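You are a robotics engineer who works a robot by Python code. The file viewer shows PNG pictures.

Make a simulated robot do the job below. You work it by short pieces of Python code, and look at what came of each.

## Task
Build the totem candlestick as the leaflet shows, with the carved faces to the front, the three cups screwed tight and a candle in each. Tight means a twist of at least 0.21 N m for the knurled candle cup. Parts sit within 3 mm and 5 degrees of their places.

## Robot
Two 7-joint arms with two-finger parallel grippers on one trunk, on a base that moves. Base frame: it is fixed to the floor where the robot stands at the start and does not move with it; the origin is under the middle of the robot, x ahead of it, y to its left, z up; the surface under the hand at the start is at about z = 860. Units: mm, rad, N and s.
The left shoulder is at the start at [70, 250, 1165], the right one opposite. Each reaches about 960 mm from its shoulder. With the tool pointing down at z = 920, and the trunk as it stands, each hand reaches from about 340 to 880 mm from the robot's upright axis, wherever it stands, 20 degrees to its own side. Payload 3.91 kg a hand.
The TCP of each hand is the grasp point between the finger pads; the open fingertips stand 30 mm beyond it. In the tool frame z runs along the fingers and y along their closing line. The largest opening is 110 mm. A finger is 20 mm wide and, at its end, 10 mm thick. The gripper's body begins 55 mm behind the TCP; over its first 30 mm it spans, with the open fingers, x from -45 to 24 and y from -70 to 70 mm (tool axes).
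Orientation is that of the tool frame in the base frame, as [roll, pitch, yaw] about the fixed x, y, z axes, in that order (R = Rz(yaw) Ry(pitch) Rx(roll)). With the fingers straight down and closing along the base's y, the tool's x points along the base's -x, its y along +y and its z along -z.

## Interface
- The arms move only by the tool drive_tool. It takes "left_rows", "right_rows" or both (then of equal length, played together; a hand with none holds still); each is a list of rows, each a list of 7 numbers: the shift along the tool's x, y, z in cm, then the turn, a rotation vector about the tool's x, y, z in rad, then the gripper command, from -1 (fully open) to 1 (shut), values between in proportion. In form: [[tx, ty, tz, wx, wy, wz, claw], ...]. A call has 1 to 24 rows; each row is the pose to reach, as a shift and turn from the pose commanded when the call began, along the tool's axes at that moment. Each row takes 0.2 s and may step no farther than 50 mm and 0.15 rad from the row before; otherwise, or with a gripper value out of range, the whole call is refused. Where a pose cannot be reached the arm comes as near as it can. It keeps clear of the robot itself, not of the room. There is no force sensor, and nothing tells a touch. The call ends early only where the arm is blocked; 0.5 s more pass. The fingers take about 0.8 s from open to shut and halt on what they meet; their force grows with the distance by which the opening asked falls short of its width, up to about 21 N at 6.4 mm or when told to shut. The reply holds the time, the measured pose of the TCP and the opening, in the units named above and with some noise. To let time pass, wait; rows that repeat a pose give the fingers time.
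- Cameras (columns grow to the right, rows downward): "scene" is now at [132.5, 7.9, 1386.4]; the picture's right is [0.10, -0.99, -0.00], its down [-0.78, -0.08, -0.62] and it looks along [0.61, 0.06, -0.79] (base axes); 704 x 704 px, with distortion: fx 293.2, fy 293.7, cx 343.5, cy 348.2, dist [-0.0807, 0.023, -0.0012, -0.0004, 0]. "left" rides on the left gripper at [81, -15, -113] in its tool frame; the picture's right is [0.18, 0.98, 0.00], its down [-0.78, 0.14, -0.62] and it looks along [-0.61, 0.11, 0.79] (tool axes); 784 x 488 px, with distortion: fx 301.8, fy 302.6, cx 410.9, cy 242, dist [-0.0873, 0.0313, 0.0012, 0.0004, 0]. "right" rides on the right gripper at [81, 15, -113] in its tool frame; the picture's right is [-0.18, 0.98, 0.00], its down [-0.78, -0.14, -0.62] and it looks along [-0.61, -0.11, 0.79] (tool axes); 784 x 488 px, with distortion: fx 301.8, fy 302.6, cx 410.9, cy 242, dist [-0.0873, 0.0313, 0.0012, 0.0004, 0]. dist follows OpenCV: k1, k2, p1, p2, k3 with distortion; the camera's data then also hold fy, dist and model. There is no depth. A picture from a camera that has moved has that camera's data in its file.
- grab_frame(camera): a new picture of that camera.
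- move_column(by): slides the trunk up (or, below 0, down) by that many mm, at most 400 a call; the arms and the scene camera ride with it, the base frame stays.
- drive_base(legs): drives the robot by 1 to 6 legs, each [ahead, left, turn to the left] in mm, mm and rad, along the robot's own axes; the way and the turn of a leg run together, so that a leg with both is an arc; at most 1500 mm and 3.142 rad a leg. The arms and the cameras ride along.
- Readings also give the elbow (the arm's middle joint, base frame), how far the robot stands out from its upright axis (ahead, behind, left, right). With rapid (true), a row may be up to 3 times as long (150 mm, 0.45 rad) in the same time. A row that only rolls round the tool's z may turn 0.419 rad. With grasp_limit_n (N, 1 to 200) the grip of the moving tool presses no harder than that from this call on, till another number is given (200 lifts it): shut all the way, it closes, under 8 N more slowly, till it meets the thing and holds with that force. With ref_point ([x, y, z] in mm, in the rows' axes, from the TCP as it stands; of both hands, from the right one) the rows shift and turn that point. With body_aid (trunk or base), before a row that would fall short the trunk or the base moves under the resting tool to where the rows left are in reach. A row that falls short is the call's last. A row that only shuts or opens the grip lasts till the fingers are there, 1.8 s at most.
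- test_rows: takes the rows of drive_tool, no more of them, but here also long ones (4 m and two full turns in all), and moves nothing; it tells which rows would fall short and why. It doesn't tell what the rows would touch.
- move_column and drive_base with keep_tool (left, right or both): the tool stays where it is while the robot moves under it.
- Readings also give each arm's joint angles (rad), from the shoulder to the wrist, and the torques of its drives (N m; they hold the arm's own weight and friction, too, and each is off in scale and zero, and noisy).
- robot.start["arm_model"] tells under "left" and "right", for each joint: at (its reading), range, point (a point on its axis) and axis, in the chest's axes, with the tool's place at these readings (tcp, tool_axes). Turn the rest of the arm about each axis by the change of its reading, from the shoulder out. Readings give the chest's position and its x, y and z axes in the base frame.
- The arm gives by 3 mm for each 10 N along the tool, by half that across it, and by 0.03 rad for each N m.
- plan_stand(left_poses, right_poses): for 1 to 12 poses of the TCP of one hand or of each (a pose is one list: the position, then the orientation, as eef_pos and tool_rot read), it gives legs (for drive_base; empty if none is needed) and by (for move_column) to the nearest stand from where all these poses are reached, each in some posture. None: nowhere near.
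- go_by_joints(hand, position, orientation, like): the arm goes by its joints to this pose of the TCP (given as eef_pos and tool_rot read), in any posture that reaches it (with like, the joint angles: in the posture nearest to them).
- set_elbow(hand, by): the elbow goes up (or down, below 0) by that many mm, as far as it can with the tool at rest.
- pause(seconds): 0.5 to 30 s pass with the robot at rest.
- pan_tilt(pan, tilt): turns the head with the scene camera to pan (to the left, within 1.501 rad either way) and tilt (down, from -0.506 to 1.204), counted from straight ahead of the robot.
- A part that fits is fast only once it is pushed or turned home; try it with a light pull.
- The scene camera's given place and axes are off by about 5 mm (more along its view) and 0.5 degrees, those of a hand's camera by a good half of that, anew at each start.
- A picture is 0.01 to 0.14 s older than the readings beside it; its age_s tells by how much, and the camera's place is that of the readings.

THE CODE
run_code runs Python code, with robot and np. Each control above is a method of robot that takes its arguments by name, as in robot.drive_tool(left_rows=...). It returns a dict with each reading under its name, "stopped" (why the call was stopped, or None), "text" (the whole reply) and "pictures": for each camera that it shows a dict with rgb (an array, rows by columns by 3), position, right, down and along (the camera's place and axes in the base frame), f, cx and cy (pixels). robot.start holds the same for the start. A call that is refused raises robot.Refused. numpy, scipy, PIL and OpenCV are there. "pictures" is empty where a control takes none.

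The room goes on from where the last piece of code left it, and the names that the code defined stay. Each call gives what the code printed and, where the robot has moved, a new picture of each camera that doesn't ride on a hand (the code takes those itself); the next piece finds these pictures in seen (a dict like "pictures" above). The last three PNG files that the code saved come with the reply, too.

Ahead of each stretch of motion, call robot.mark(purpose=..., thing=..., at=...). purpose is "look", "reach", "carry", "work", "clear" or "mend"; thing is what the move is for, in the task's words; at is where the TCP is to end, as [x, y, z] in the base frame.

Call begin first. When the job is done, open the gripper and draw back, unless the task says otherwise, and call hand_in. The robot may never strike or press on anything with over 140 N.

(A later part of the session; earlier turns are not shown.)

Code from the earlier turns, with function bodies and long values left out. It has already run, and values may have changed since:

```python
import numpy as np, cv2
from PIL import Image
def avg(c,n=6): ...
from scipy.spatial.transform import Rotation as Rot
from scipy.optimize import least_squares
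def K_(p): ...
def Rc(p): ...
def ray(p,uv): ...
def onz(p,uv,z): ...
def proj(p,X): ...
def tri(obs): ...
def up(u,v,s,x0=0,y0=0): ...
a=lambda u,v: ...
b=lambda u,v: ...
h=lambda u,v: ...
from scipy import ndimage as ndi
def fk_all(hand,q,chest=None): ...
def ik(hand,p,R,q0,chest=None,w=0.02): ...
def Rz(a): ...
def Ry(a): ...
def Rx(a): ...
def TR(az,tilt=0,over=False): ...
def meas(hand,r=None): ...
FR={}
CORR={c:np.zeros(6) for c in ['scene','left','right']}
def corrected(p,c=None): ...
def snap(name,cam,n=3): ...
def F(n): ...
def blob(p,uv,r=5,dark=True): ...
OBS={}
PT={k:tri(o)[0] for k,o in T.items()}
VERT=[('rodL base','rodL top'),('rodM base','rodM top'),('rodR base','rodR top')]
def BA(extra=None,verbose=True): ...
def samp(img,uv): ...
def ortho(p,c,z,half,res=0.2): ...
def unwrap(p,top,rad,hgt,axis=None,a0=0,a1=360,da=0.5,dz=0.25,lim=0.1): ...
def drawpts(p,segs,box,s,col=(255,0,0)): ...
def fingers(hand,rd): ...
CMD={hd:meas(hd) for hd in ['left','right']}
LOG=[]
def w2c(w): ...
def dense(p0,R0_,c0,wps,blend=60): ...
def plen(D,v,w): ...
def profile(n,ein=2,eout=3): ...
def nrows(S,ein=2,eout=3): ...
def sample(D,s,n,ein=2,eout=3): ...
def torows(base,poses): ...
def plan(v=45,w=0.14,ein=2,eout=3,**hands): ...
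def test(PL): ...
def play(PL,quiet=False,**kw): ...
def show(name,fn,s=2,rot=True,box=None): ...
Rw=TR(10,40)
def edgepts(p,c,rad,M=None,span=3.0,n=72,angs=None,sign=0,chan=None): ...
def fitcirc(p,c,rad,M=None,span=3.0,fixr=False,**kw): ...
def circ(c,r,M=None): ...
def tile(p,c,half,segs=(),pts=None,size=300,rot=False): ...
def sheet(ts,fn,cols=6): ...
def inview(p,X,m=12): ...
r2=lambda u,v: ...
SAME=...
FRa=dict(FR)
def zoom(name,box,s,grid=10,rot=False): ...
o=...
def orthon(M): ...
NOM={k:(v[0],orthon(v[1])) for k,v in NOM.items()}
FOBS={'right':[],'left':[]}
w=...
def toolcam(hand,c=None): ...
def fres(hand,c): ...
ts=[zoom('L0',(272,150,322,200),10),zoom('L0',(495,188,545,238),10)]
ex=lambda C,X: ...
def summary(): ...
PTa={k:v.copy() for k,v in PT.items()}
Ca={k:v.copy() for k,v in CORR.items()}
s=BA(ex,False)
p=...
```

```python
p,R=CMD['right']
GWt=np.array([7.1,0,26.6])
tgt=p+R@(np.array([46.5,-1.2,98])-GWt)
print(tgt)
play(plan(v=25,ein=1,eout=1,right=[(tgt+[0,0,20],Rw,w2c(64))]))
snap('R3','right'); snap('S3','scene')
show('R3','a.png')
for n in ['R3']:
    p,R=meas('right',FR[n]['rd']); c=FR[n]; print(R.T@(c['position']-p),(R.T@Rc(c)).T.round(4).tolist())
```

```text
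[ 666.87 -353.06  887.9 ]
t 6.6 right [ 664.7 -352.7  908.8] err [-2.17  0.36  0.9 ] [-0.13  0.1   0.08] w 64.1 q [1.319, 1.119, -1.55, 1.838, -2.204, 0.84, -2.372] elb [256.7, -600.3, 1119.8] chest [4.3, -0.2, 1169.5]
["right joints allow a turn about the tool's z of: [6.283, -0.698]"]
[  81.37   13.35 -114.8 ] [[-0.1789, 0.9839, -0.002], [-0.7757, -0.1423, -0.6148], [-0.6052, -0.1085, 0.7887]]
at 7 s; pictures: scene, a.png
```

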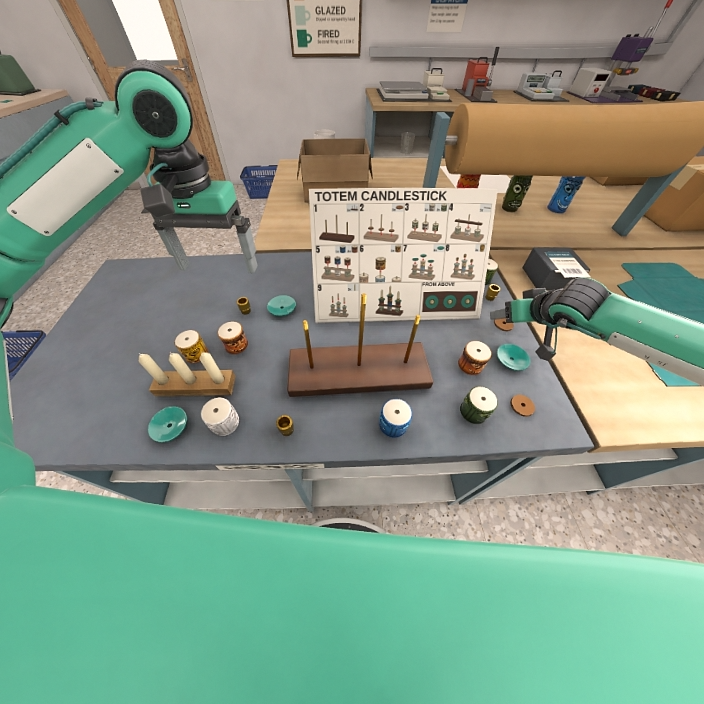

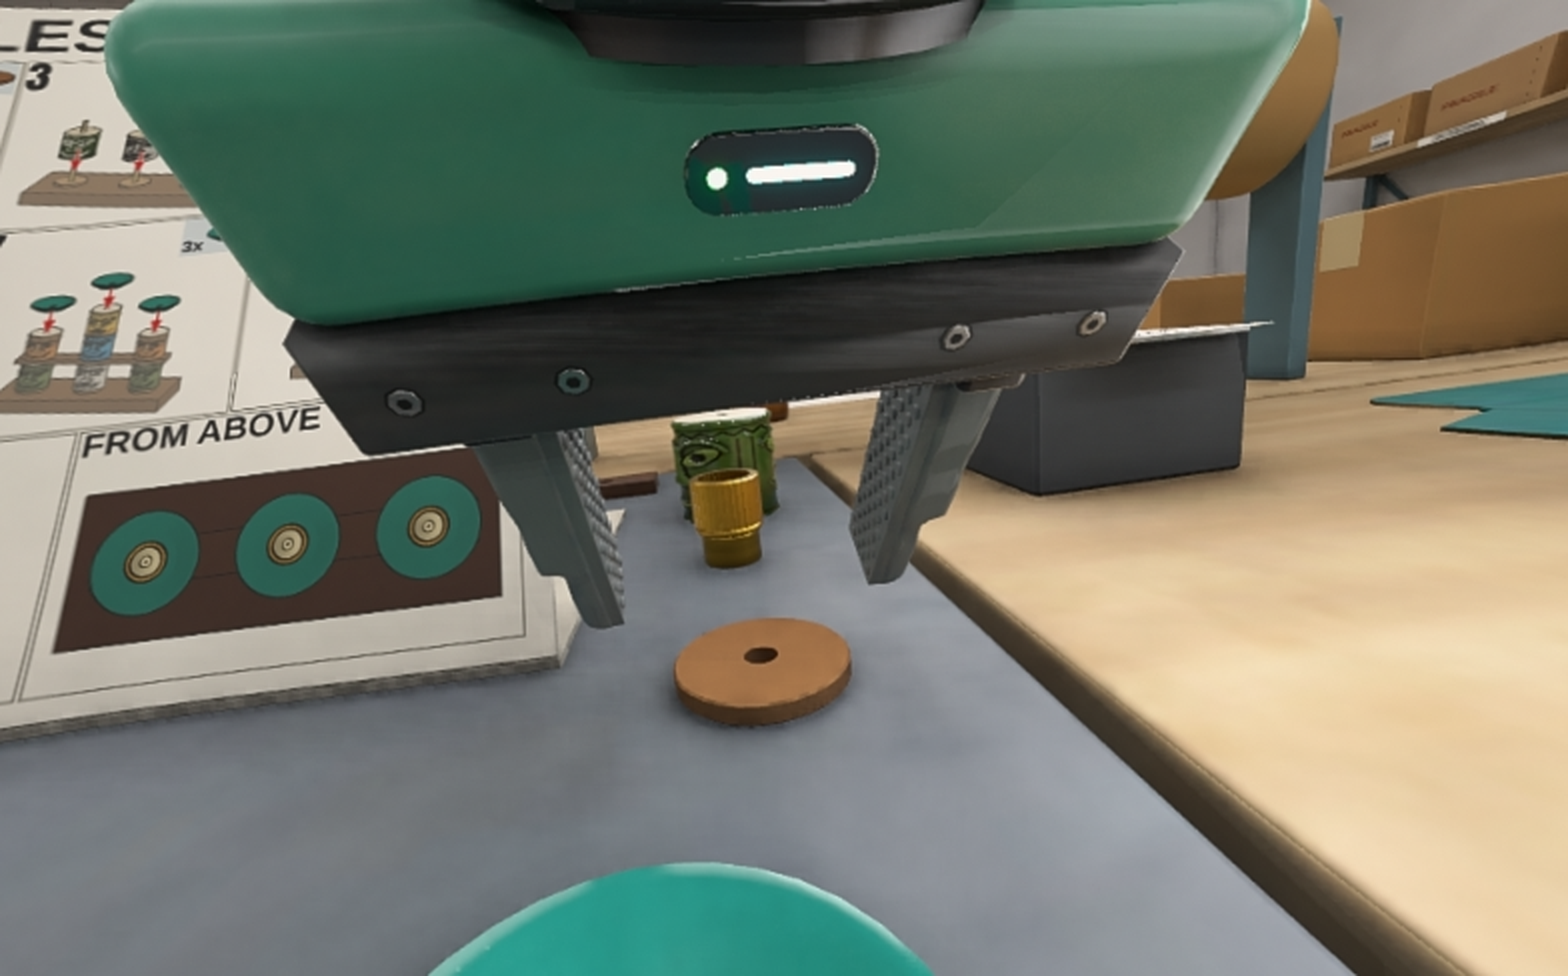

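```python
sift=cv2.SIFT_create(contrastThreshold=0.015)
def feats(n):
    p=FR[n]
    if 'kp' not in p:
        g=cv2.cvtColor(p['rgb'],cv2.COLOR_RGB2GRAY); g=cv2.resize(g,None,fx=2,fy=2,interpolation=cv2.INTER_CUBIC)
        kp,de=sift.detectAndCompute(g,None); p['kp']=(np.array([k.pt for k in kp])-0.25+0.5)/2-0.5; p['de']=de
    return p['kp'],p['de']
def fromtcp(p):
    q=dict(p); t,R=meas(p['cam'],p['rd']); q['position']=t+R@NOM[p['cam']][0]; q['right'],q['down'],q['along']=(R@NOM[p['cam']][1]).T; return q
def matches(n1,n2):
    (k1,d1),(k2,d2)=feats(n1),feats(n2)
    m=cv2.BFMatcher().knnMatch(d1,d2,k=2); m=[x for x,y in m if x.distance<0.72*y.distance]
    A=k1[[x.queryIdx for x in m]];B=k2[[x.trainIdx for x in m]]
    ok=np.linalg.norm(A-B,axis=1)>3 if FR[n1]['cam']==FR[n2]['cam']!='scene' else np.ones(len(A),bool)
    return A[ok],B[ok]
def epi(p1,p2,A,B):
    d1=ray(p1,A);d2=ray(p2,B);t=np.array(p2['position'])-p1['position'];t/=np.linalg.norm(t)
    n1=np.cross(t,d1);n2=np.cross(t,d2)
    return (n1*d2).sum(1)/np.sqrt((n1**2).sum(1)+(n2**2).sum(1))*302*1.414
for n1,n2 in [('R2','R3'),('R1','R2'),('R0','R1'),('R1','R3')]:
    A,B=matches(n1,n2)
    for nm_,g in [('cam',lambda p:p),('tcp',fromtcp)]:
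        e=epi(corrected(g(FR[n1])),corrected(g(FR[n2])),A,B); ok=np.abs(e)<3
        s=least_squares(lambda c:np.r_[epi(corrected(g(FR[n1]),c),corrected(g(FR[n2]),c),A[ok],B[ok])/0.3,(c-CORR['right'])/np.r_[[0.003]*3,.5,.5,.5]],CORR['right'],loss='soft_l1')
        print(n1,n2,nm_,ok.sum(),np.median(e[ok]).round(2),np.median(np.abs(e[ok])).round(2),'refit',np.median(np.abs(s.fun[:-6]*0.3)).round(2),np.degrees(s.x[:3]))
```

```text
R2 R3 cam 280 0.39 0.4 refit 0.11 [ 0.79  0.13 -1.82]
R2 R3 tcp 284 0.59 0.6 refit 0.14 [-0.59  0.17 -0.58]
R1 R2 cam 52 0.16 0.3 refit 0.21 [-0.21  0.67 -0.44]
R1 R2 tcp 52 -0.0 0.2 refit 0.17 [-0.15  0.47 -0.48]
R0 R1 cam 67 0.03 0.2 refit 0.2 [-0.3   0.17 -0.3 ]
R0 R1 tcp 67 -0.79 0.8 refit 0.19 [ 0.21  0.02 -0.16]
R1 R3 cam 25 0.23 0.28 refit 0.23 [-0.28 -0.07 -0.13]
R1 R3 tcp 25 0.43 0.44 refit 0.27 [-0.37  0.06 -0.04]
at 7 s; pictures: none, as the robot has not moved
```

```python
from scipy.sparse import lil_matrix
def corrected(p,c=None,d=None):
    c=CORR[p['cam']] if c is None else c
    d=p.get('dev',np.zeros(6)) if d is None else d
    R=Rot.from_rotvec(d[:3]).as_matrix()@Rc(p); R2=R@Rot.from_rotvec(c[:3]).as_matrix(); q=dict(p)
    q['position']=np.array(p['position'])+d[3:]+R@c[3:6]; q['right'],q['down'],q['along']=R2.T
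    return q
def tcpdev(p):
    q=fromtcp(p); return np.r_[Rot.from_matrix(Rc(q)@Rc(p).T).as_rotvec(),q['position']-p['position']]
EPI={}
def addepi(n1,n2,maxn=120):
    A,B=matches(n1,n2)
    if len(A)<8: return 0
    e=epi(F(n1),F(n2),A,B); ok=np.where(np.abs(e-np.median(e))<1.5)[0]
    ok=ok[np.linspace(0,len(ok)-1,min(len(ok),maxn)).astype(int)] if len(ok) else ok
    if len(ok)>=8: EPI[(n1,n2)]=(A[ok],B[ok])
    return len(ok)
def BA2(sc=(0.0015,1.0),st=(0.0015,1.0),frames=None,verbose=True,extra=None):
    frs=sorted({f for f,q in OBS}|{f for k in EPI for f in k}) if frames is None else frames
    names=[k for k in PT if sum(1 for f,q in OBS if q==k and f in frs)>=2]; cams=['scene','left','right']
    io=18; ip=io+6*len(frs)
    x0=np.r_[np.concatenate([CORR[c] for c in cams]),np.concatenate([FR[f].get('dev',np.zeros(6)) for f in frs]),np.concatenate([PT[k] for k in names])]
    ci=lambda f:list(range(6*cams.index(FR[f]['cam']),6*cams.index(FR[f]['cam'])+6)); fi=lambda f:list(range(io+6*frs.index(f),io+6*frs.index(f)+6)); pi_=lambda k:list(range(ip+3*names.index(k),ip+3*names.index(k)+3))
    light={f:{k:v for k,v in FR[f].items() if k in('f','fy','cx','cy','dist','position','right','down','along','cam')} for f in frs}
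    blocks=[]
    def cam(f,x): return corrected(light[f],x[ci(f)],x[fi(f)])
    for f in frs:
        ks=[q for ff,q in OBS if ff==f and q in names]
        if ks:
            uv=np.array([OBS[(f,k)][0] for k in ks]); sg=np.array([OBS[(f,k)][1] for k in ks])[:,None]; idx=np.array([pi_(k) for k in ks])
            blocks.append((lambda x,f=f,uv=uv,sg=sg,idx=idx:((np.atleast_2d(proj(cam(f,x),x[idx]))-uv)/sg).ravel(),ci(f)+fi(f)+list(idx.ravel()),True))
        if FR[f]['cam']=='scene': blocks.append((lambda x,i=fi(f):x[i]/np.r_[[0.0004]*3,[0.2]*3],fi(f),False))
        else:
            td=tcpdev(FR[f]); blocks.append((lambda x,i=fi(f),td=td:np.r_[x[i]/np.repeat(sc,3),(x[i]-td)/np.repeat(st,3)],fi(f),False))
    for (f,g),(A,B) in EPI.items():
        if f in frs and g in frs: blocks.append((lambda x,f=f,g=g,A=A,B=B:epi(cam(f,x),cam(g,x),A,B)/0.3,ci(f)+fi(f)+ci(g)+fi(g),True))
    blocks.append((lambda x:np.r_[x[:6]/np.r_[[0.008]*3,4,4,8],x[6:12]/np.r_[[0.005]*3,2.5,2.5,4],x[12:18]/np.r_[[0.005]*3,2.5,2.5,4]],list(range(18)),False))
    blocks.append((lambda x:np.r_[fres('left',x[6:12]),fres('right',x[12:18])],list(range(6,18)),True))
    for g in SAME:
        i=[pi_(k)[2] for k in g if k in names]
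        if len(i)>1: blocks.append((lambda x,i=i:(x[i]-x[i].mean())/0.15,i,False))
    for u,v in VERT:
        if u in names and v in names: blocks.append((lambda x,i=pi_(u)[:2],j=pi_(v)[:2]:(x[i]-x[j])/0.2,pi_(u)+pi_(v),False))
    if extra: blocks+=extra(pi_,names)
    x=x0.copy(); step=np.r_[np.tile([1e-5]*3+[1e-2]*3,3+len(frs)),np.full(3*len(names),1e-2)]
    for it in range(7):
        H=np.zeros((len(x),len(x)));g=np.zeros(len(x));cost=0
        for fn,idx,rob in blocks:
            idx=sorted(set(idx)); r=fn(x); J=np.zeros((len(r),len(idx)))
            for j,i in enumerate(idx):
                xx=x.copy(); xx[i]+=step[i]; J[:,j]=(fn(xx)-r)/step[i]
            w=1/np.sqrt(1+(r/1.5)**2) if rob else np.ones(len(r))
            H[np.ix_(idx,idx)]+=J.T@(J*w[:,None]); g[idx]+=J.T@(w*r); cost+=(w*r*r).sum()
        dx=-np.linalg.solve(H+1e-6*np.eye(len(x)),g); x+=dx
        if np.abs(dx/step).max()<2: break
    for i,c in enumerate(cams): CORR[c]=x[6*i:6*i+6].copy()
    for f in frs: FR[f]['dev']=x[fi(f)].copy()
    for k in names: PT[k]=x[pi_(k)].copy()
    if verbose:
        print('cost',round(cost,1)); summary()
        for f in frs:
            if FR[f]['cam']!='scene': d=FR[f]['dev']; td=tcpdev(FR[f]); print(f,'vs cam',np.degrees(d[:3]),d[3:],' vs tcp',np.degrees((d-td)[:3]),(d-td)[3:])
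    return cost
def intool(f,X):
    p=FR[f]; q=corrected(p,np.zeros(6)); return NOM[p['cam']][1]@Rc(q).T@(np.array(X)-q['position'])+NOM[p['cam']][0]
def truetool(f):
    p=FR[f]; q=corrected(p,np.zeros(6)); R=Rc(q)@NOM[p['cam']][1].T; return q['position']-R@NOM[p['cam']][0],R
o=fitcirc(F('R3'),onz(F('R3'),r2(761,655),PT['washer2'][2]),4.5,n=36,chan=(0.3,0.5,0.2)); print(o['c'],o['r'],o['rms']); OBS[('R3','washer2')]=(o['uv'],0.12)
OBS[('R3','leaf BR')]=(np.array(r2(558,659)),0.6)
o=fitcirc(F('R3'),onz(F('R3'),r2(725,477),PT['cupR top'][2]),10.1,span=1.5,chan=(0.5,0.5,0)); print(o['c'],o['r'],o['rms']); OBS[('R3','cupR top')]=(o['uv'],0.4)
for pr in [('R2','R3'),('R1','R2'),('R0','R1'),('R1','R3'),('R0','R2'),('S2','R1'),('S2','R2'),('S0','L0'),('L0','R1'),('S0','R0'),('L0','R0'),('S2','R3'),('L0','R2')]: print(pr,addepi(*pr),end=' ')
import time; t0=time.time()
for sc,st in [((0.003,2),(0.003,2)),((0.0003,0.2),(1,100)),((1,100),(0.0003,0.2)),((0.0015,1),(0.0015,1))]:
    BA2(sc,st); print('washer in tool',intool('R3',PT['washer2']),time.time()-t0)
```

```text
[ 670.82 -353.9   867.86] 4.411891126438989 0.11329859954179523
[ 763.67 -340.66  898.32] 10.37601917548939 0.16827754555243027
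('R2', 'R3') 120 ('R1', 'R2') 6 ('R0', 'R1') 60 ('R1', 'R3') 3 ('R0', 'R2') 1 ('S2', 'R1') 120 ('S2', 'R2') 55 ('S0', 'L0') 75 ('L0', 'R1') 23 ('S0', 'R0') 120 ('L0', 'R0') 11 ('S2', 'R3') 1 ('L0', 'R2') 80 cost 462.2
scene [0.07 0.01 0.11] [ 3.6  -6.13 -1.36]
left [-0.16 -0.17 -0.05] [1.97 0.74 6.26]
right [ 0.01  0.17 -0.18] [-1.13 -1.1  -0.  ]
{'washer1': [443.0, -336.6, 864.7], 'washer2': [675.8, -352.0, 864.8], 'redR top': [538.2, -242.9, 913.3], 'rodR top': [512.8, -90.0, 1025.5], 'rodM top': [496.2, 8.9, 1080.9], 'rodL top': [480.0, 107.7, 1025.5], 'dishL1 hole': [674.6, 220.2, 864.0], 'yellow top': [509.7, 389.8, 912.8]}
L0 vs cam [-0.03  0.03 -0.05] [-0.1  0.5  1.1]  vs tcp [-0.04 -0.07 -0.03] [-0.03 -1.38 -1.33]
R0 vs cam [0.01 0.04 0.02] [0.94 0.51 0.33]  vs tcp [-0.06  0.07  0.01] [-1.08  0.53  1.26]
R1 vs cam [ 0.02  0.11 -0.01] [0.08 0.67 0.38]  vs tcp [0.07 0.13 0.04] [-0.15 -0.94  1.08]
R2 vs cam [ 0.06 -0.08  0.03] [-0.51 -0.58 -2.17]  vs tcp [ 0.05 -0.11 -0.01] [-0.16 -0.25 -1.04]
R3 vs cam [-0.12 -0.07 -0.03] [ 0.45  1.8  -0.88]  vs tcp [-0.04 -0.01  0.06] [-0.67 -0.08  0.27]
washer in tool [19.4  -1.3  41.53] 1.1480321884155273
cost 537.4
scene [0.23 0.04 0.04] [ 4.02 -4.6  -1.01]
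left [-0.26 -0.31 -0.1 ] [2.49 0.58 5.67]
right [-0.12  0.19 -0.23] [-1.14 -1.41 -0.25]
{'washer1': [443.5, -337.2, 865.1], 'washer2': [676.8, -352.7, 865.1], 'redR top': [538.7, -243.5, 913.4], 'rodR top': [513.0, -90.5, 1025.1], 'rodM top': [496.2, 8.6, 1080.7], 'rodL top': [480.1, 107.1, 1025.1], 'dishL1 hole': [674.6, 219.5, 864.6], 'yellow top': [509.9, 389.1, 912.4]}
L0 vs cam [-0.  0. -0.] [-0.1  -0.1   0.08]  vs tcp [-0.01 -0.09  0.02] [-0.03 -1.98 -2.35]
R0 vs cam [-0.   -0.02  0.  ] [0.34 0.09 0.12]  vs tcp [-0.07  0.01  0.  ] [-1.68  0.11  1.05]
R1 vs cam [ 0.01  0.   -0.  ] [-0.08  0.12  0.14]  vs tcp [0.06 0.02 0.05] [-0.31 -1.48  0.85]
R2 vs cam [-0.01  0.03 -0.01] [-0.39 -0.8  -0.59]  vs tcp [-0.02  0.   -0.05] [-0.05 -0.47  0.55]
R3 vs cam [-0.   -0.01  0.01] [0.23 0.69 0.24]  vs tcp [0.08 0.04 0.09] [-0.9  -1.19  1.39]
washer in tool [18.82 -1.37 42.86] 2.286426067352295
cost 517.0
scene [ 0.16 -0.08  0.12] [ 4.16 -5.55 -1.13]
left [-0.33 -0.22 -0.01] [1.74 0.09 7.14]
right [ 0.01  0.22 -0.15] [-1.29 -1.07 -0.28]
{'washer1': [444.1, -336.3, 863.8], 'washer2': [677.4, -351.7, 863.8], 'redR top': [539.0, -242.3, 913.0], 'rodR top': [513.9, -89.8, 1024.8], 'rodM top': [497.2, 9.4, 1080.1], 'rodL top': [480.7, 108.4, 1024.9], 'dishL1 hole': [676.1, 221.3, 863.5], 'yellow top': [510.8, 391.5, 912.2]}
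L0 vs cam [ 0.01  0.09 -0.03] [0.01 1.69 2.34]  vs tcp [-0. -0. -0.] [ 0.08 -0.19 -0.1 ]
R0 vs cam [ 0.06 -0.01  0.01] [ 1.68  0.21 -0.7 ]  vs tcp [-0.01  0.01  0.01] [-0.33  0.22  0.23]
R1 vs cam [-0.03 -0.03 -0.06] [ 0.51  1.39 -0.49]  vs tcp [ 0.02 -0.01 -0.01] [ 0.28 -0.22  0.21]
R2 vs cam [0.02 0.03 0.01] [-0.11 -0.31 -1.47]  vs tcp [ 0.    0.01 -0.04] [ 0.24  0.02 -0.34]
R3 vs cam [-0.1  -0.06 -0.05] [ 0.85  2.05 -1.16]  vs tcp [-0.01 -0.    0.04] [-0.28  0.18 -0.02]
washer in tool [18.94 -1.42 42.75] 3.1896424293518066
cost 480.5
scene [ 0.11 -0.    0.1 ] [ 3.79 -5.87 -1.27]
left [-0.2  -0.2  -0.06] [2.04 0.62 6.27]
right [ 0.02  0.18 -0.18] [-1.17 -1.07 -0.05]
{'washer1': [443.4, -336.7, 864.6], 'washer2': [676.4, -352.1, 864.7], 'redR top': [538.6, -242.9, 913.2], 'rodR top': [513.2, -90.1, 1025.3], 'rodM top': [496.5, 9.0, 1080.8], 'rodL top': [480.2, 107.8, 1025.3], 'dishL1 hole': [675.0, 220.3, 864.0], 'yellow top': [509.9, 390.0, 912.7]}
L0 vs cam [-0.01  0.04 -0.03] [0.03 0.53 1.13]  vs tcp [-0.02 -0.05 -0.  ] [ 0.1  -1.35 -1.3 ]
R0 vs cam [ 0.01 -0.    0.01] [1.   0.39 0.14]  vs tcp [-0.06  0.02  0.01] [-1.01  0.41  1.07]
R1 vs cam [ 0.02  0.04 -0.02] [0.16 0.64 0.08]  vs tcp [0.06 0.05 0.04] [-0.06 -0.97  0.78]
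R2 vs cam [ 0.03 -0.01  0.01] [-0.37 -0.57 -1.54]  vs tcp [ 0.02 -0.03 -0.03] [-0.02 -0.24 -0.4 ]
R3 vs cam [-0.08 -0.05 -0.03] [ 0.5   1.62 -0.67]  vs tcp [0.   0.01 0.06] [-0.63 -0.26  0.48]
washer in tool [19.18 -1.36 42.09] 4.122833013534546
at 7 s; pictures: none, as the robot has not moved
```

```python
SC=(0.0015,1.5); STT=(0.0006,0.5)
BA2(SC,STT,verbose=False)
wt=intool('R3',PT['washer2']); print(wt)
def grip(hand,c,n=None,rows=1):
    kw={} if n is None else {'grasp_limit_n':n}
    return play({hand:[(CMD[hand][0],CMD[hand][1],c)]*rows},**kw)
def S(name,cam,n=3):
    p=snap(name,cam,n)
    if cam!='scene': p['dev']=tcpdev(p)*0.88
    return F(name)
p,R=CMD['right']
play(plan(v=12,ein=1,eout=1,right=[(p+R@(wt-GWt),R,w2c(60))]))
S('R4','right')
grip('right',1,10)
S('R5','right')
Image.fromarray(np.vstack([zoom(n,(310,140,510,240),7,10,True) for n in['R4','R5']])).save('a.png')
```

```text
[19.07 -1.38 42.38]
t 7.7 right [ 666.9 -352.9  889.9] err [-1.17  1.35  1.78] [ 0.01 -0.22  0.1 ] w 64.1 q [1.286, 1.112, -1.555, 1.817, -2.243, 0.803, -2.354] elb [258.5, -601.0, 1116.0] chest [4.4, -0.1, 1169.5]
["right joints allow a turn about the tool's z of: [6.283, -0.698]"]
t 9.4 right [ 666.7 -352.4  890.3] err [-1.37  1.85  2.18] [0.01 0.07 0.03] w 46.7 q [1.288, 1.11, -1.555, 1.815, -2.232, 0.806, -2.361] elb [258.5, -601.6, 1115.0] chest [4.3, -0.1, 1169.5]
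["right joints allow a turn about the tool's z of: [6.283, -0.698]"]
at 9 s; pictures: scene, a.png
```

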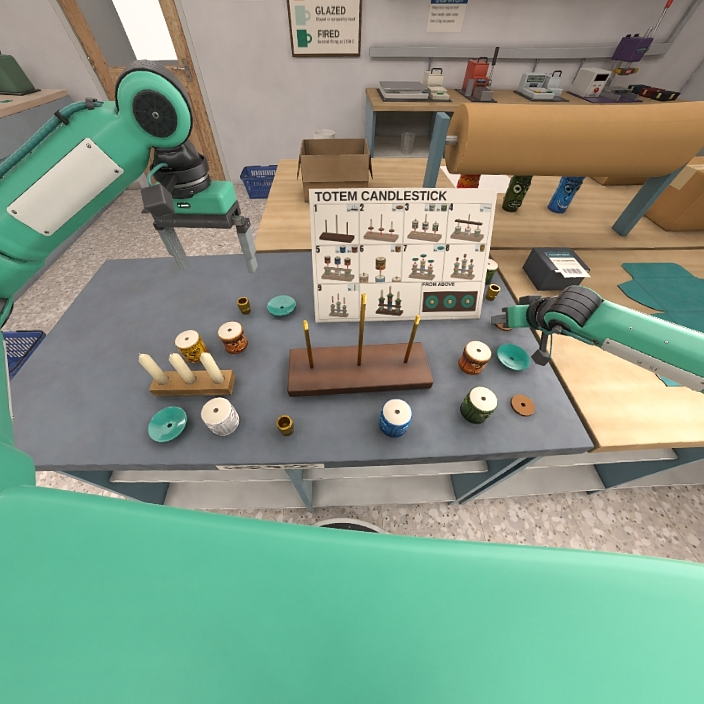

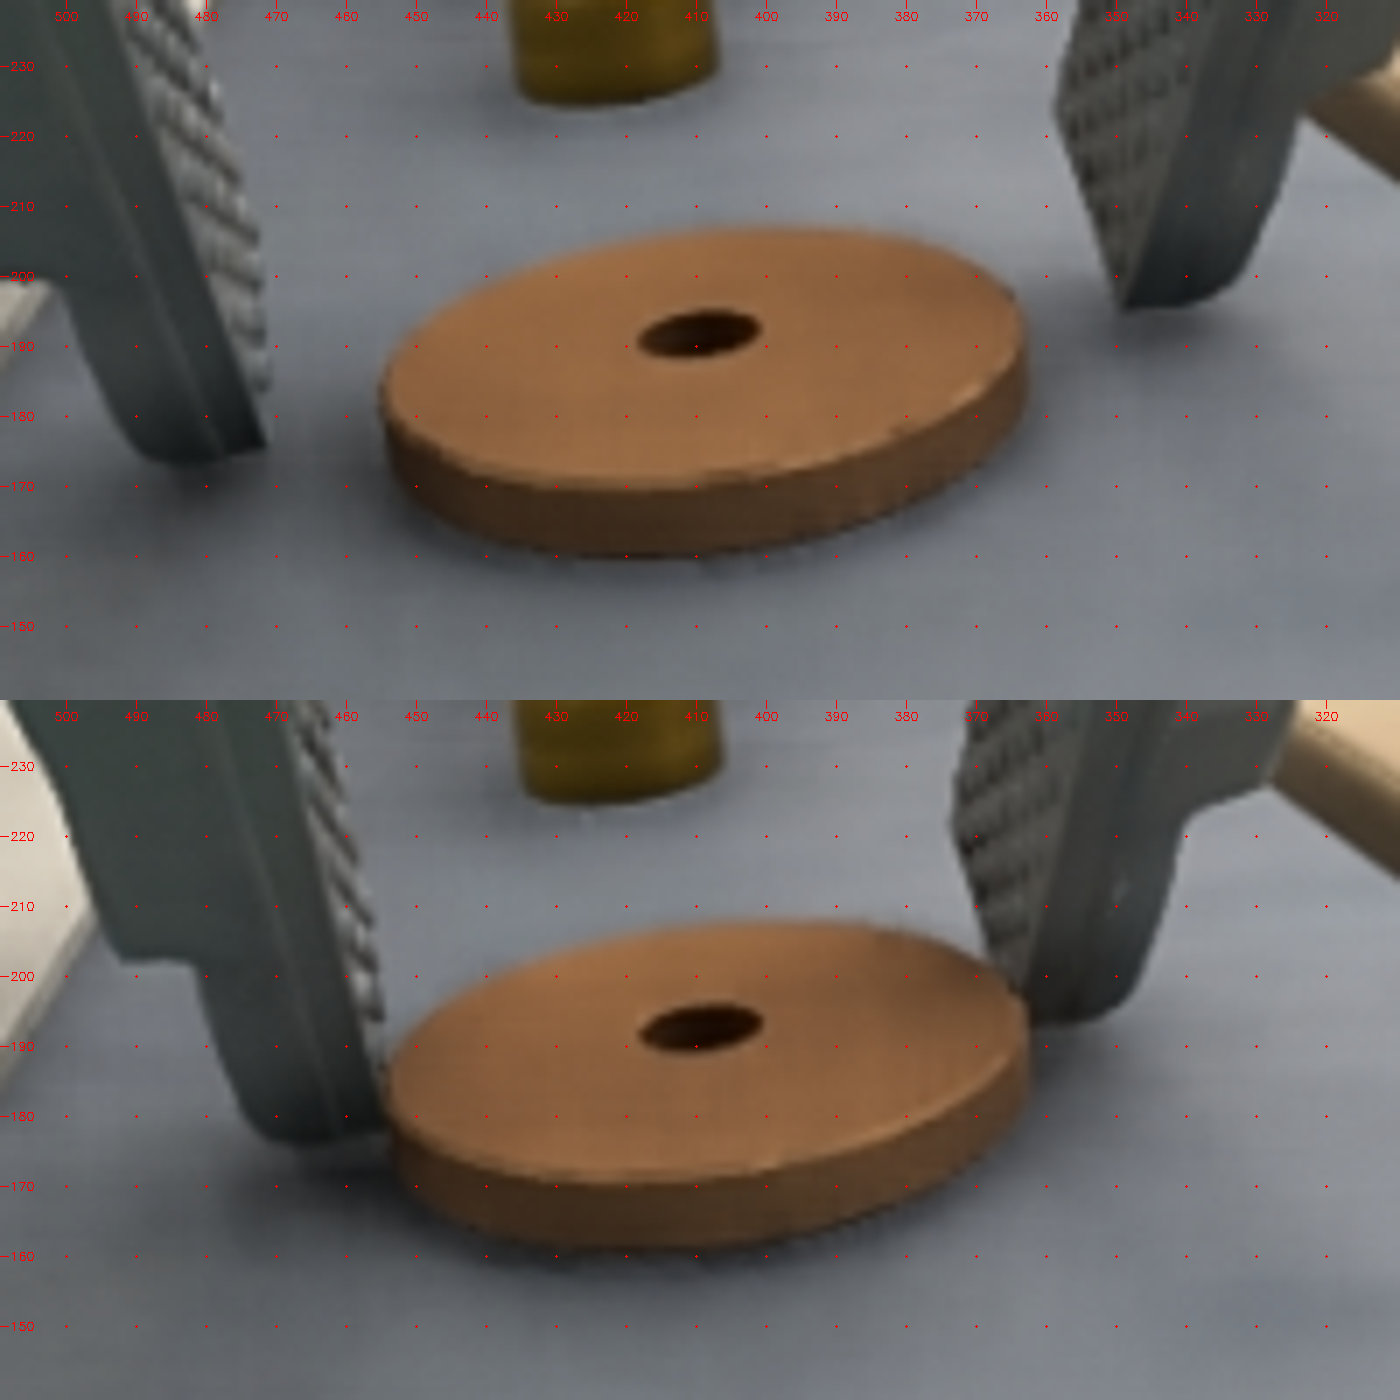

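```python
def fit3(p,c,rad,M=None,span=2.5,freetilt=False,**kw):
    "3-D centre of a circle of known radius"
    M=np.eye(3) if M is None else M; c=np.array(c,float); o=np.array(p['position'])
    for it in range(3):
        f=fitcirc(p,c,rad,M,span if it==0 else 1.5,**kw); c=o+(f['c']-o)*rad/f['r']
    f['c']=c; return f
for n in ['R4','R5']:
    p=F(n); hh=fitcirc(p,PT['washer2'],4.5,n=36,chan=(0.3,0.5,0.2)); f=fit3(p,hh['c'],23.35,angs=np.r_[-75:96:3,110:270:3])
    print(n,hh['c'],hh['r'],f['c'],f['rms'],f['n'],intool(n,hh['c']),intool(n,f['c']))
    if n=='R4': OBS[('R4','washer2')]=(hh['uv'],0.12)
WT=intool('R5',f['c'])
Rp=TR(35,40); rod=PT['rodR top']
hov=rod+[0,0,5+22]-Rp@WT
robot.mark(purpose='carry',thing='washer onto the right rod',at=(hov-[0,0,22+140]).round().tolist())
p0=CMD['right'][0]
PL=plan(right=[(p0+[-10,0,70],Rw),(hov+[15,-75,15],TR(28,40)),(hov,Rp)])
print(hov,test(PL)); play(PL)
S('R6','right'); S('S6','scene'); S('L6','left')
show('R6','a.png')
Image.fromarray(zoom('S6',(370,260,490,380),10)).save('b.png')
```

```text
R4 [ 678.69 -350.86  864.13] 4.524747696584043 [ 672.83 -351.25  866.01] 0.22387396979041221 84 [ 7.39  0.15 27.34] [10.64  0.79 22.14]
R5 [ 680.54 -350.51  864.13] 4.587698510222261 [ 673.22 -351.21  866.63] 0.23853476231131557 96 [ 5.95 -0.29 29.13] [ 9.97  0.29 22.5 ]
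[ 508.14  -93.87 1075.81] (12, 'every row is in reach')
t 13.0 right [ 505.6  -92.5 1076.4] err [-2.54  1.37  0.59] [-0.07 -0.18 -0.15] w 46.7 q [1.623, 0.82, -1.445, 2.314, -1.998, 1.239, -2.178] elb [357.3, -530.2, 1184.7] chest [2.5, 0.2, 1167.2]
["right joints allow a turn about the tool's z of: [5.585, -0.873]"]
at 13 s; pictures: scene, a.png, b.png
```

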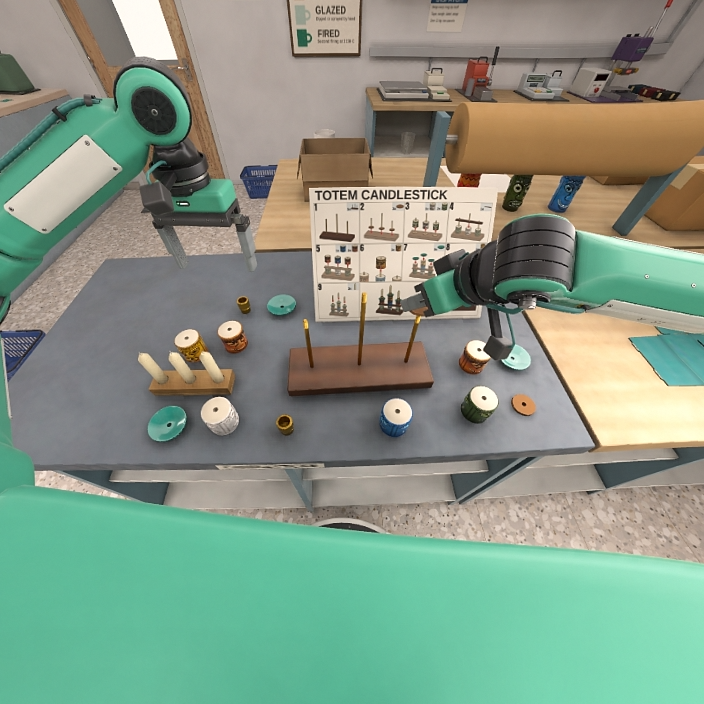

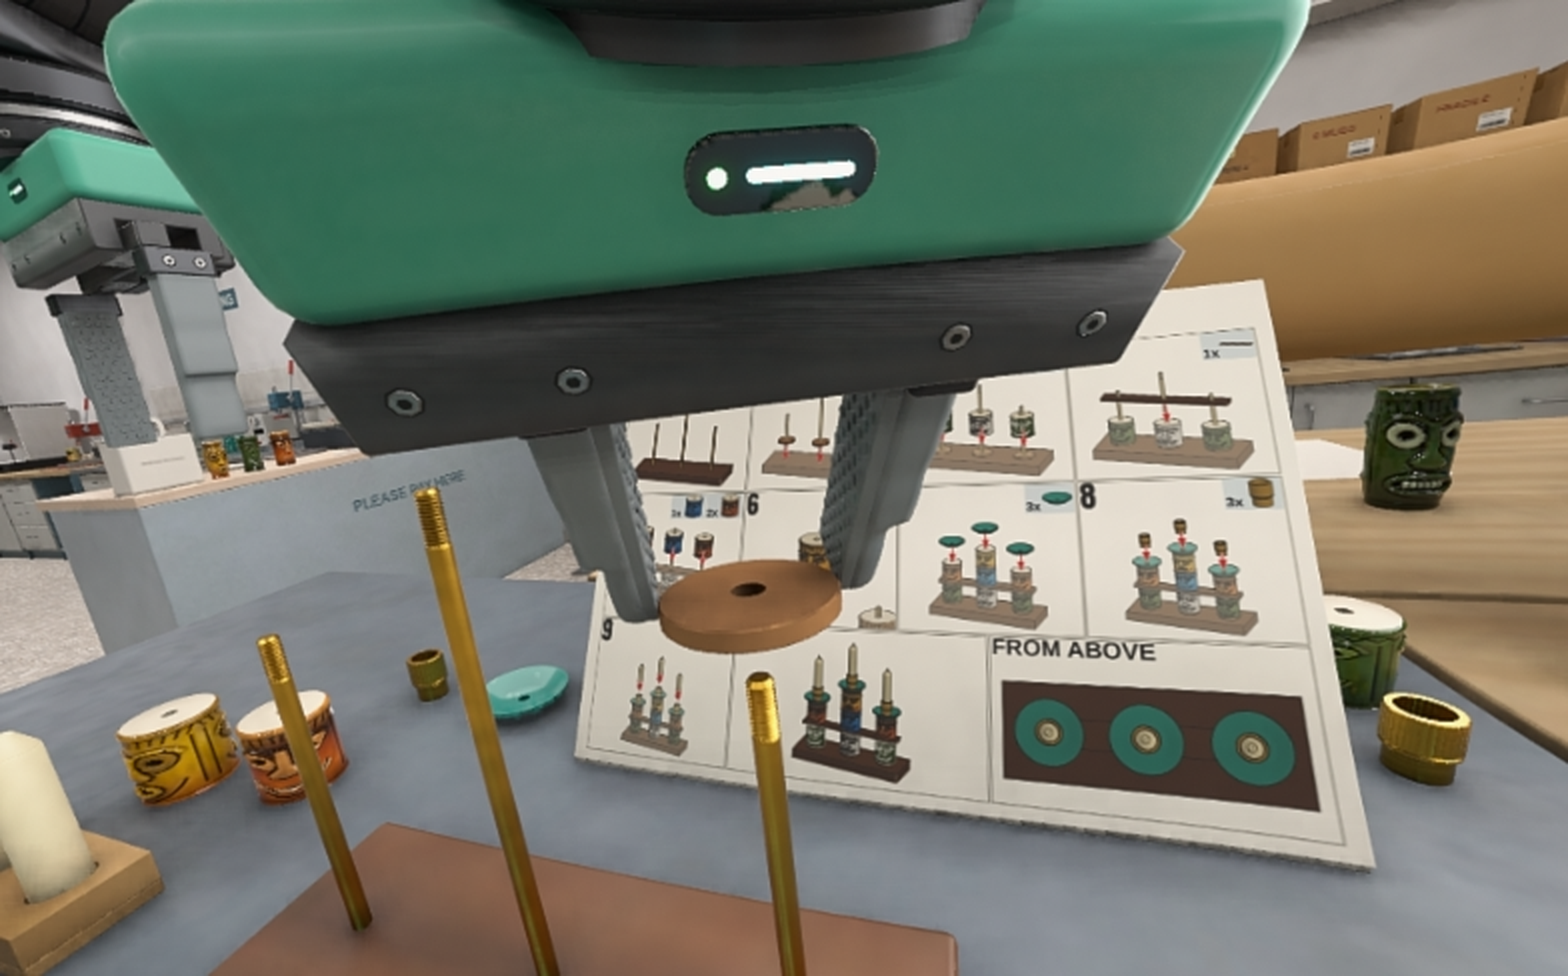

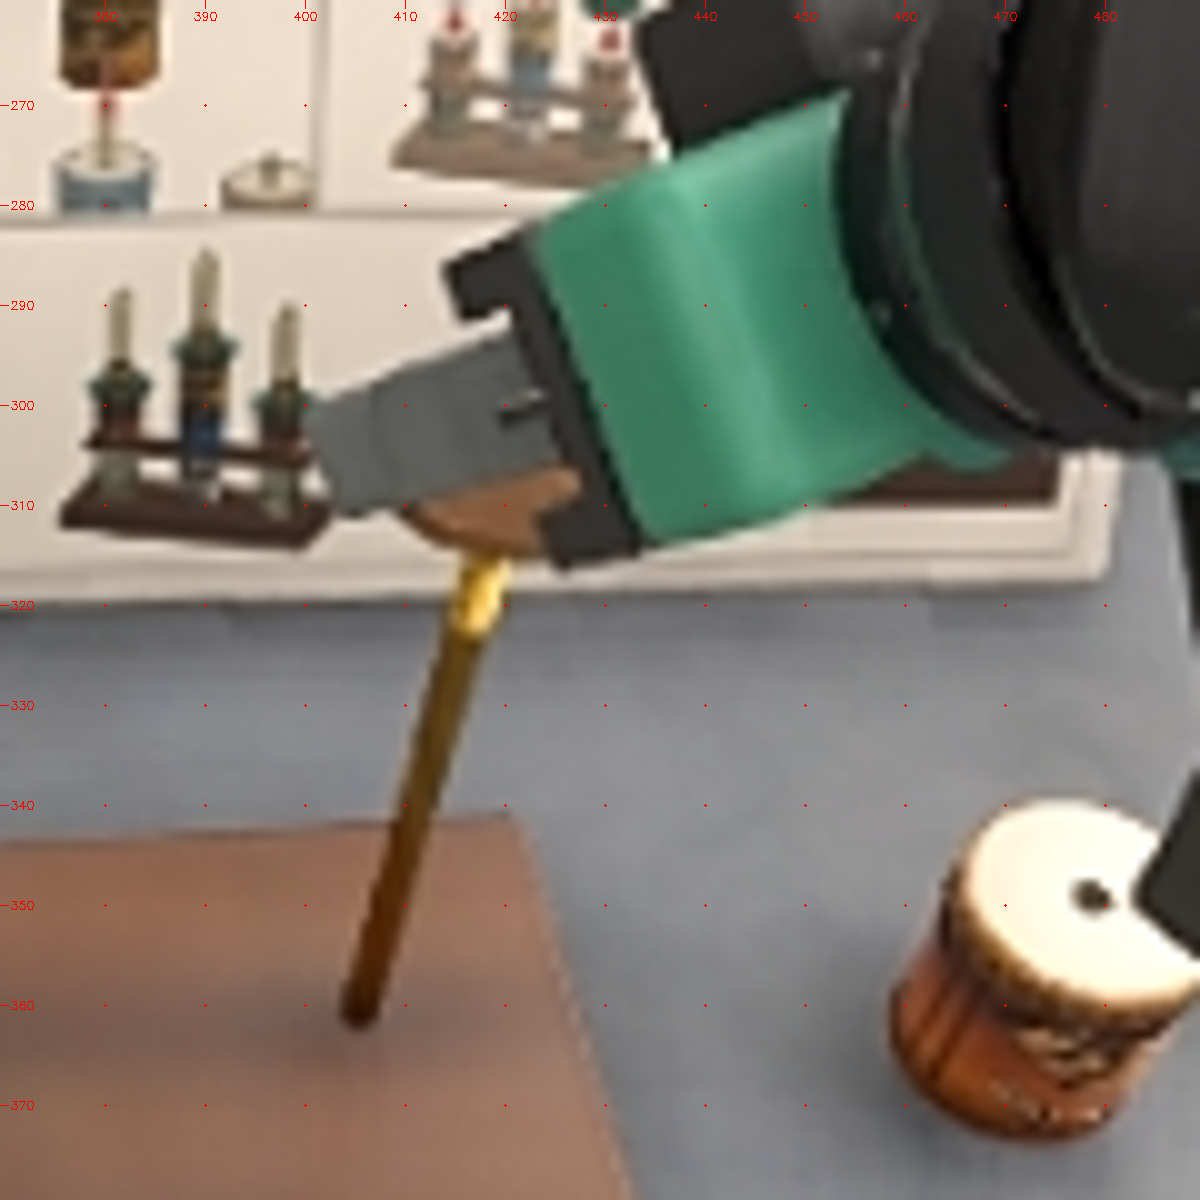

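```python
def edge1(p,uv,nr,span=2.5,chan=None,sig=5):
    "subpixel edge along nr at each uv: offsets and strength"
    ts=np.arange(-span-1,span+1.01,0.1); G=uv[:,None]+nr[:,None]*ts[None,:,None]
    img=p['rgb'].astype(np.float32); tg=np.c_[-nr[:,1],nr[:,0]]; pr=0
    for o in(-0.5,0,0.5):
        Go=G+tg[:,None]*o
        pr=pr+np.stack([ndi.map_coordinates(img[...,k],[Go[...,1],Go[...,0]],order=1,mode='nearest') for k in range(3)],-1)/3
    d=ndi.gaussian_filter1d(pr,sig,axis=1,order=1)*10
    g=np.linalg.norm(d,axis=2) if chan is None else d@np.array(chan,float)
    j=10+np.argmax(g[:,10:-10],axis=1); i=np.arange(len(uv)); y0,y1,y2=g[i,j-1],g[i,j],g[i,j+1]
    t=ts[j]+0.05*(y0-y2)/(y0-2*y1+y2-1e-9); H,W=img.shape[:2]
    ok=(j>10)&(j<len(ts)-11)&(y1>3)&(uv[:,0]>4)&(uv[:,0]<W-5)&(uv[:,1]>4)&(uv[:,1]<H-5)
    return t,y1,ok
def silh(p,c,rad,zs):
    "the two outline lines of an upright cylinder: points, outward normals in the picture"
    o=np.array(p['position']); d=np.array(c[:2])-o[:2]; D=np.linalg.norm(d); d/=D; l=np.array([-d[1],d[0]]); s=rad/D; out=[]
    for sg in(1,-1):
        n=-d*s+sg*l*np.sqrt(1-s*s); X=np.c_[np.tile(np.array(c[:2])+n*rad,(len(zs),1)),zs]
        uv=np.atleast_2d(proj(p,X)); tg=np.atleast_2d(proj(p,X+[0,0,0.1]))-uv; nr=np.c_[tg[:,1],-tg[:,0]]; nr/=np.linalg.norm(nr,axis=1)[:,None]
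        nr*=np.sign((nr*(np.atleast_2d(proj(p,X+np.r_[n*0.1,0]))-uv)).sum(1))[:,None]; out.append((uv,nr))
    return out
def lat(p,uv,c):
    "signed horizontal distance (mm, + to the camera's left) of rays from the upright axis at c"
    d=ray(p,uv)[:,:2]; d/=np.linalg.norm(d,axis=1)[:,None]; v=np.array(c[:2])-np.array(p['position'])[:2]
    return d[:,1]*v[0]-d[:,0]*v[1]
def rodline(p,c,z0,z1,rad=4.0,span=3,chan=(0,0,1),step=2.0):
    zs=np.arange(z0,z1,step); zs=np.array([z for z in zs if inview(p,[c[0],c[1],z],8)]); c=np.array(c[:2],float)
    if len(zs)<4: return None
    c0=c.copy(); d=c-np.array(p['position'])[:2]; d/=np.linalg.norm(d); l=np.array([-d[1],d[0]])
    for it in range(2):
        (u1,n1),(u2,n2)=silh(p,c,rad,zs); t1,g1,k1=edge1(p,u1,n1,span if it==0 else 1.5,chan); t2,g2,k2=edge1(p,u2,n2,span if it==0 else 1.5,chan)
        e1=u1+n1*t1[:,None]; e2=u2+n2*t2[:,None]; a1=lat(p,e1,c0); a2=lat(p,e2,c0); ok=k1&k2&(g1>6)&(g2>6)
        if ok.sum()<4: return None
        m=(a1+a2)/2; w=a1-a2; c=c0+l*np.median(m[ok])
    ok&=(np.abs(m-np.median(m[ok]))<0.8)&(np.abs(w-np.median(w[ok]))<0.8)
    if ok.sum()<4: return None
    return dict(z=zs[ok],m=m[ok],w=w[ok],uv=((e1+e2)/2)[ok],l=l,c=c0+l*m[ok].mean())
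LINES={}
for f in ['S0','S2','S6','L0','L6','R0','R6']:
    for k in ['rodL','rodM','rodR']:
        o=rodline(F(f),PT[k+' top'],PT[k+' base'][2]+6,PT[k+' top'][2]-17,span=2 if f[0]=='S' else 3)
        if o:
            print(f,k,len(o['z']),o['z'][[0,-1]].round(),'off',o['m'].mean().round(2),'sd',o['m'].std().round(2),'slope',np.polyfit(o['z'],o['m'],1)[0].round(4),'w',o['w'].mean().round(2)); LINES[(f,k)]=o
Image.fromarray(zoom('R6',(350,110,470,215),12,10,True)).save('a.png')
```

```text
S0 rodL 57 [ 891. 1003.] off -1.1 sd 0.21 slope -0.0034 w 7.56
S0 rodM 73 [ 905. 1063.] off -1.02 sd 0.19 slope -0.0028 w 7.6
S0 rodR 55 [ 891. 1005.] off -0.45 sd 0.16 slope -0.0023 w 7.56
S2 rodL 57 [ 891. 1003.] off -1.16 sd 0.19 slope -0.0027 w 7.51
S2 rodM 82 [ 891. 1063.] off -1.11 sd 0.17 slope -0.0019 w 7.37
S2 rodR 57 [ 891. 1005.] off -0.51 sd 0.15 slope -0.0029 w 7.58
S6 rodL 58 [ 891. 1005.] off -1.11 sd 0.25 slope -0.0046 w 7.52
S6 rodM 78 [ 907. 1061.] off -0.96 sd 0.18 slope -0.0029 w 7.51
S6 rodR 54 [ 891. 1003.] off -0.42 sd 0.14 slope -0.0023 w 7.53
L0 rodL 57 [ 891. 1007.] off -0.15 sd 0.11 slope 0.003 w 7.56
L0 rodM 48 [891. 985.] off -0.38 sd 0.08 slope 0.001 w 7.63
L6 rodL 59 [ 891. 1007.] off -0.36 sd 0.06 slope 0.0011 w 7.41
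L6 rodM 48 [891. 985.] off -0.52 sd 0.06 slope 0.0004 w 7.48
R0 rodL 58 [ 891. 1005.] off 0.17 sd 0.07 slope -0.0008 w 7.73
R0 rodM 86 [ 891. 1061.] off 0.06 sd 0.09 slope -0.0013 w 7.79
R0 rodR 56 [ 891. 1001.] off 0.31 sd 0.08 slope -0.0006 w 7.79
R6 rodL 47 [ 891. 1007.] off 0.5 sd 0.1 slope 0.0022 w 7.53
R6 rodM 81 [ 901. 1063.] off 0.98 sd 0.08 slope 0.0011 w 7.52
at 13 s; pictures: a.png
```

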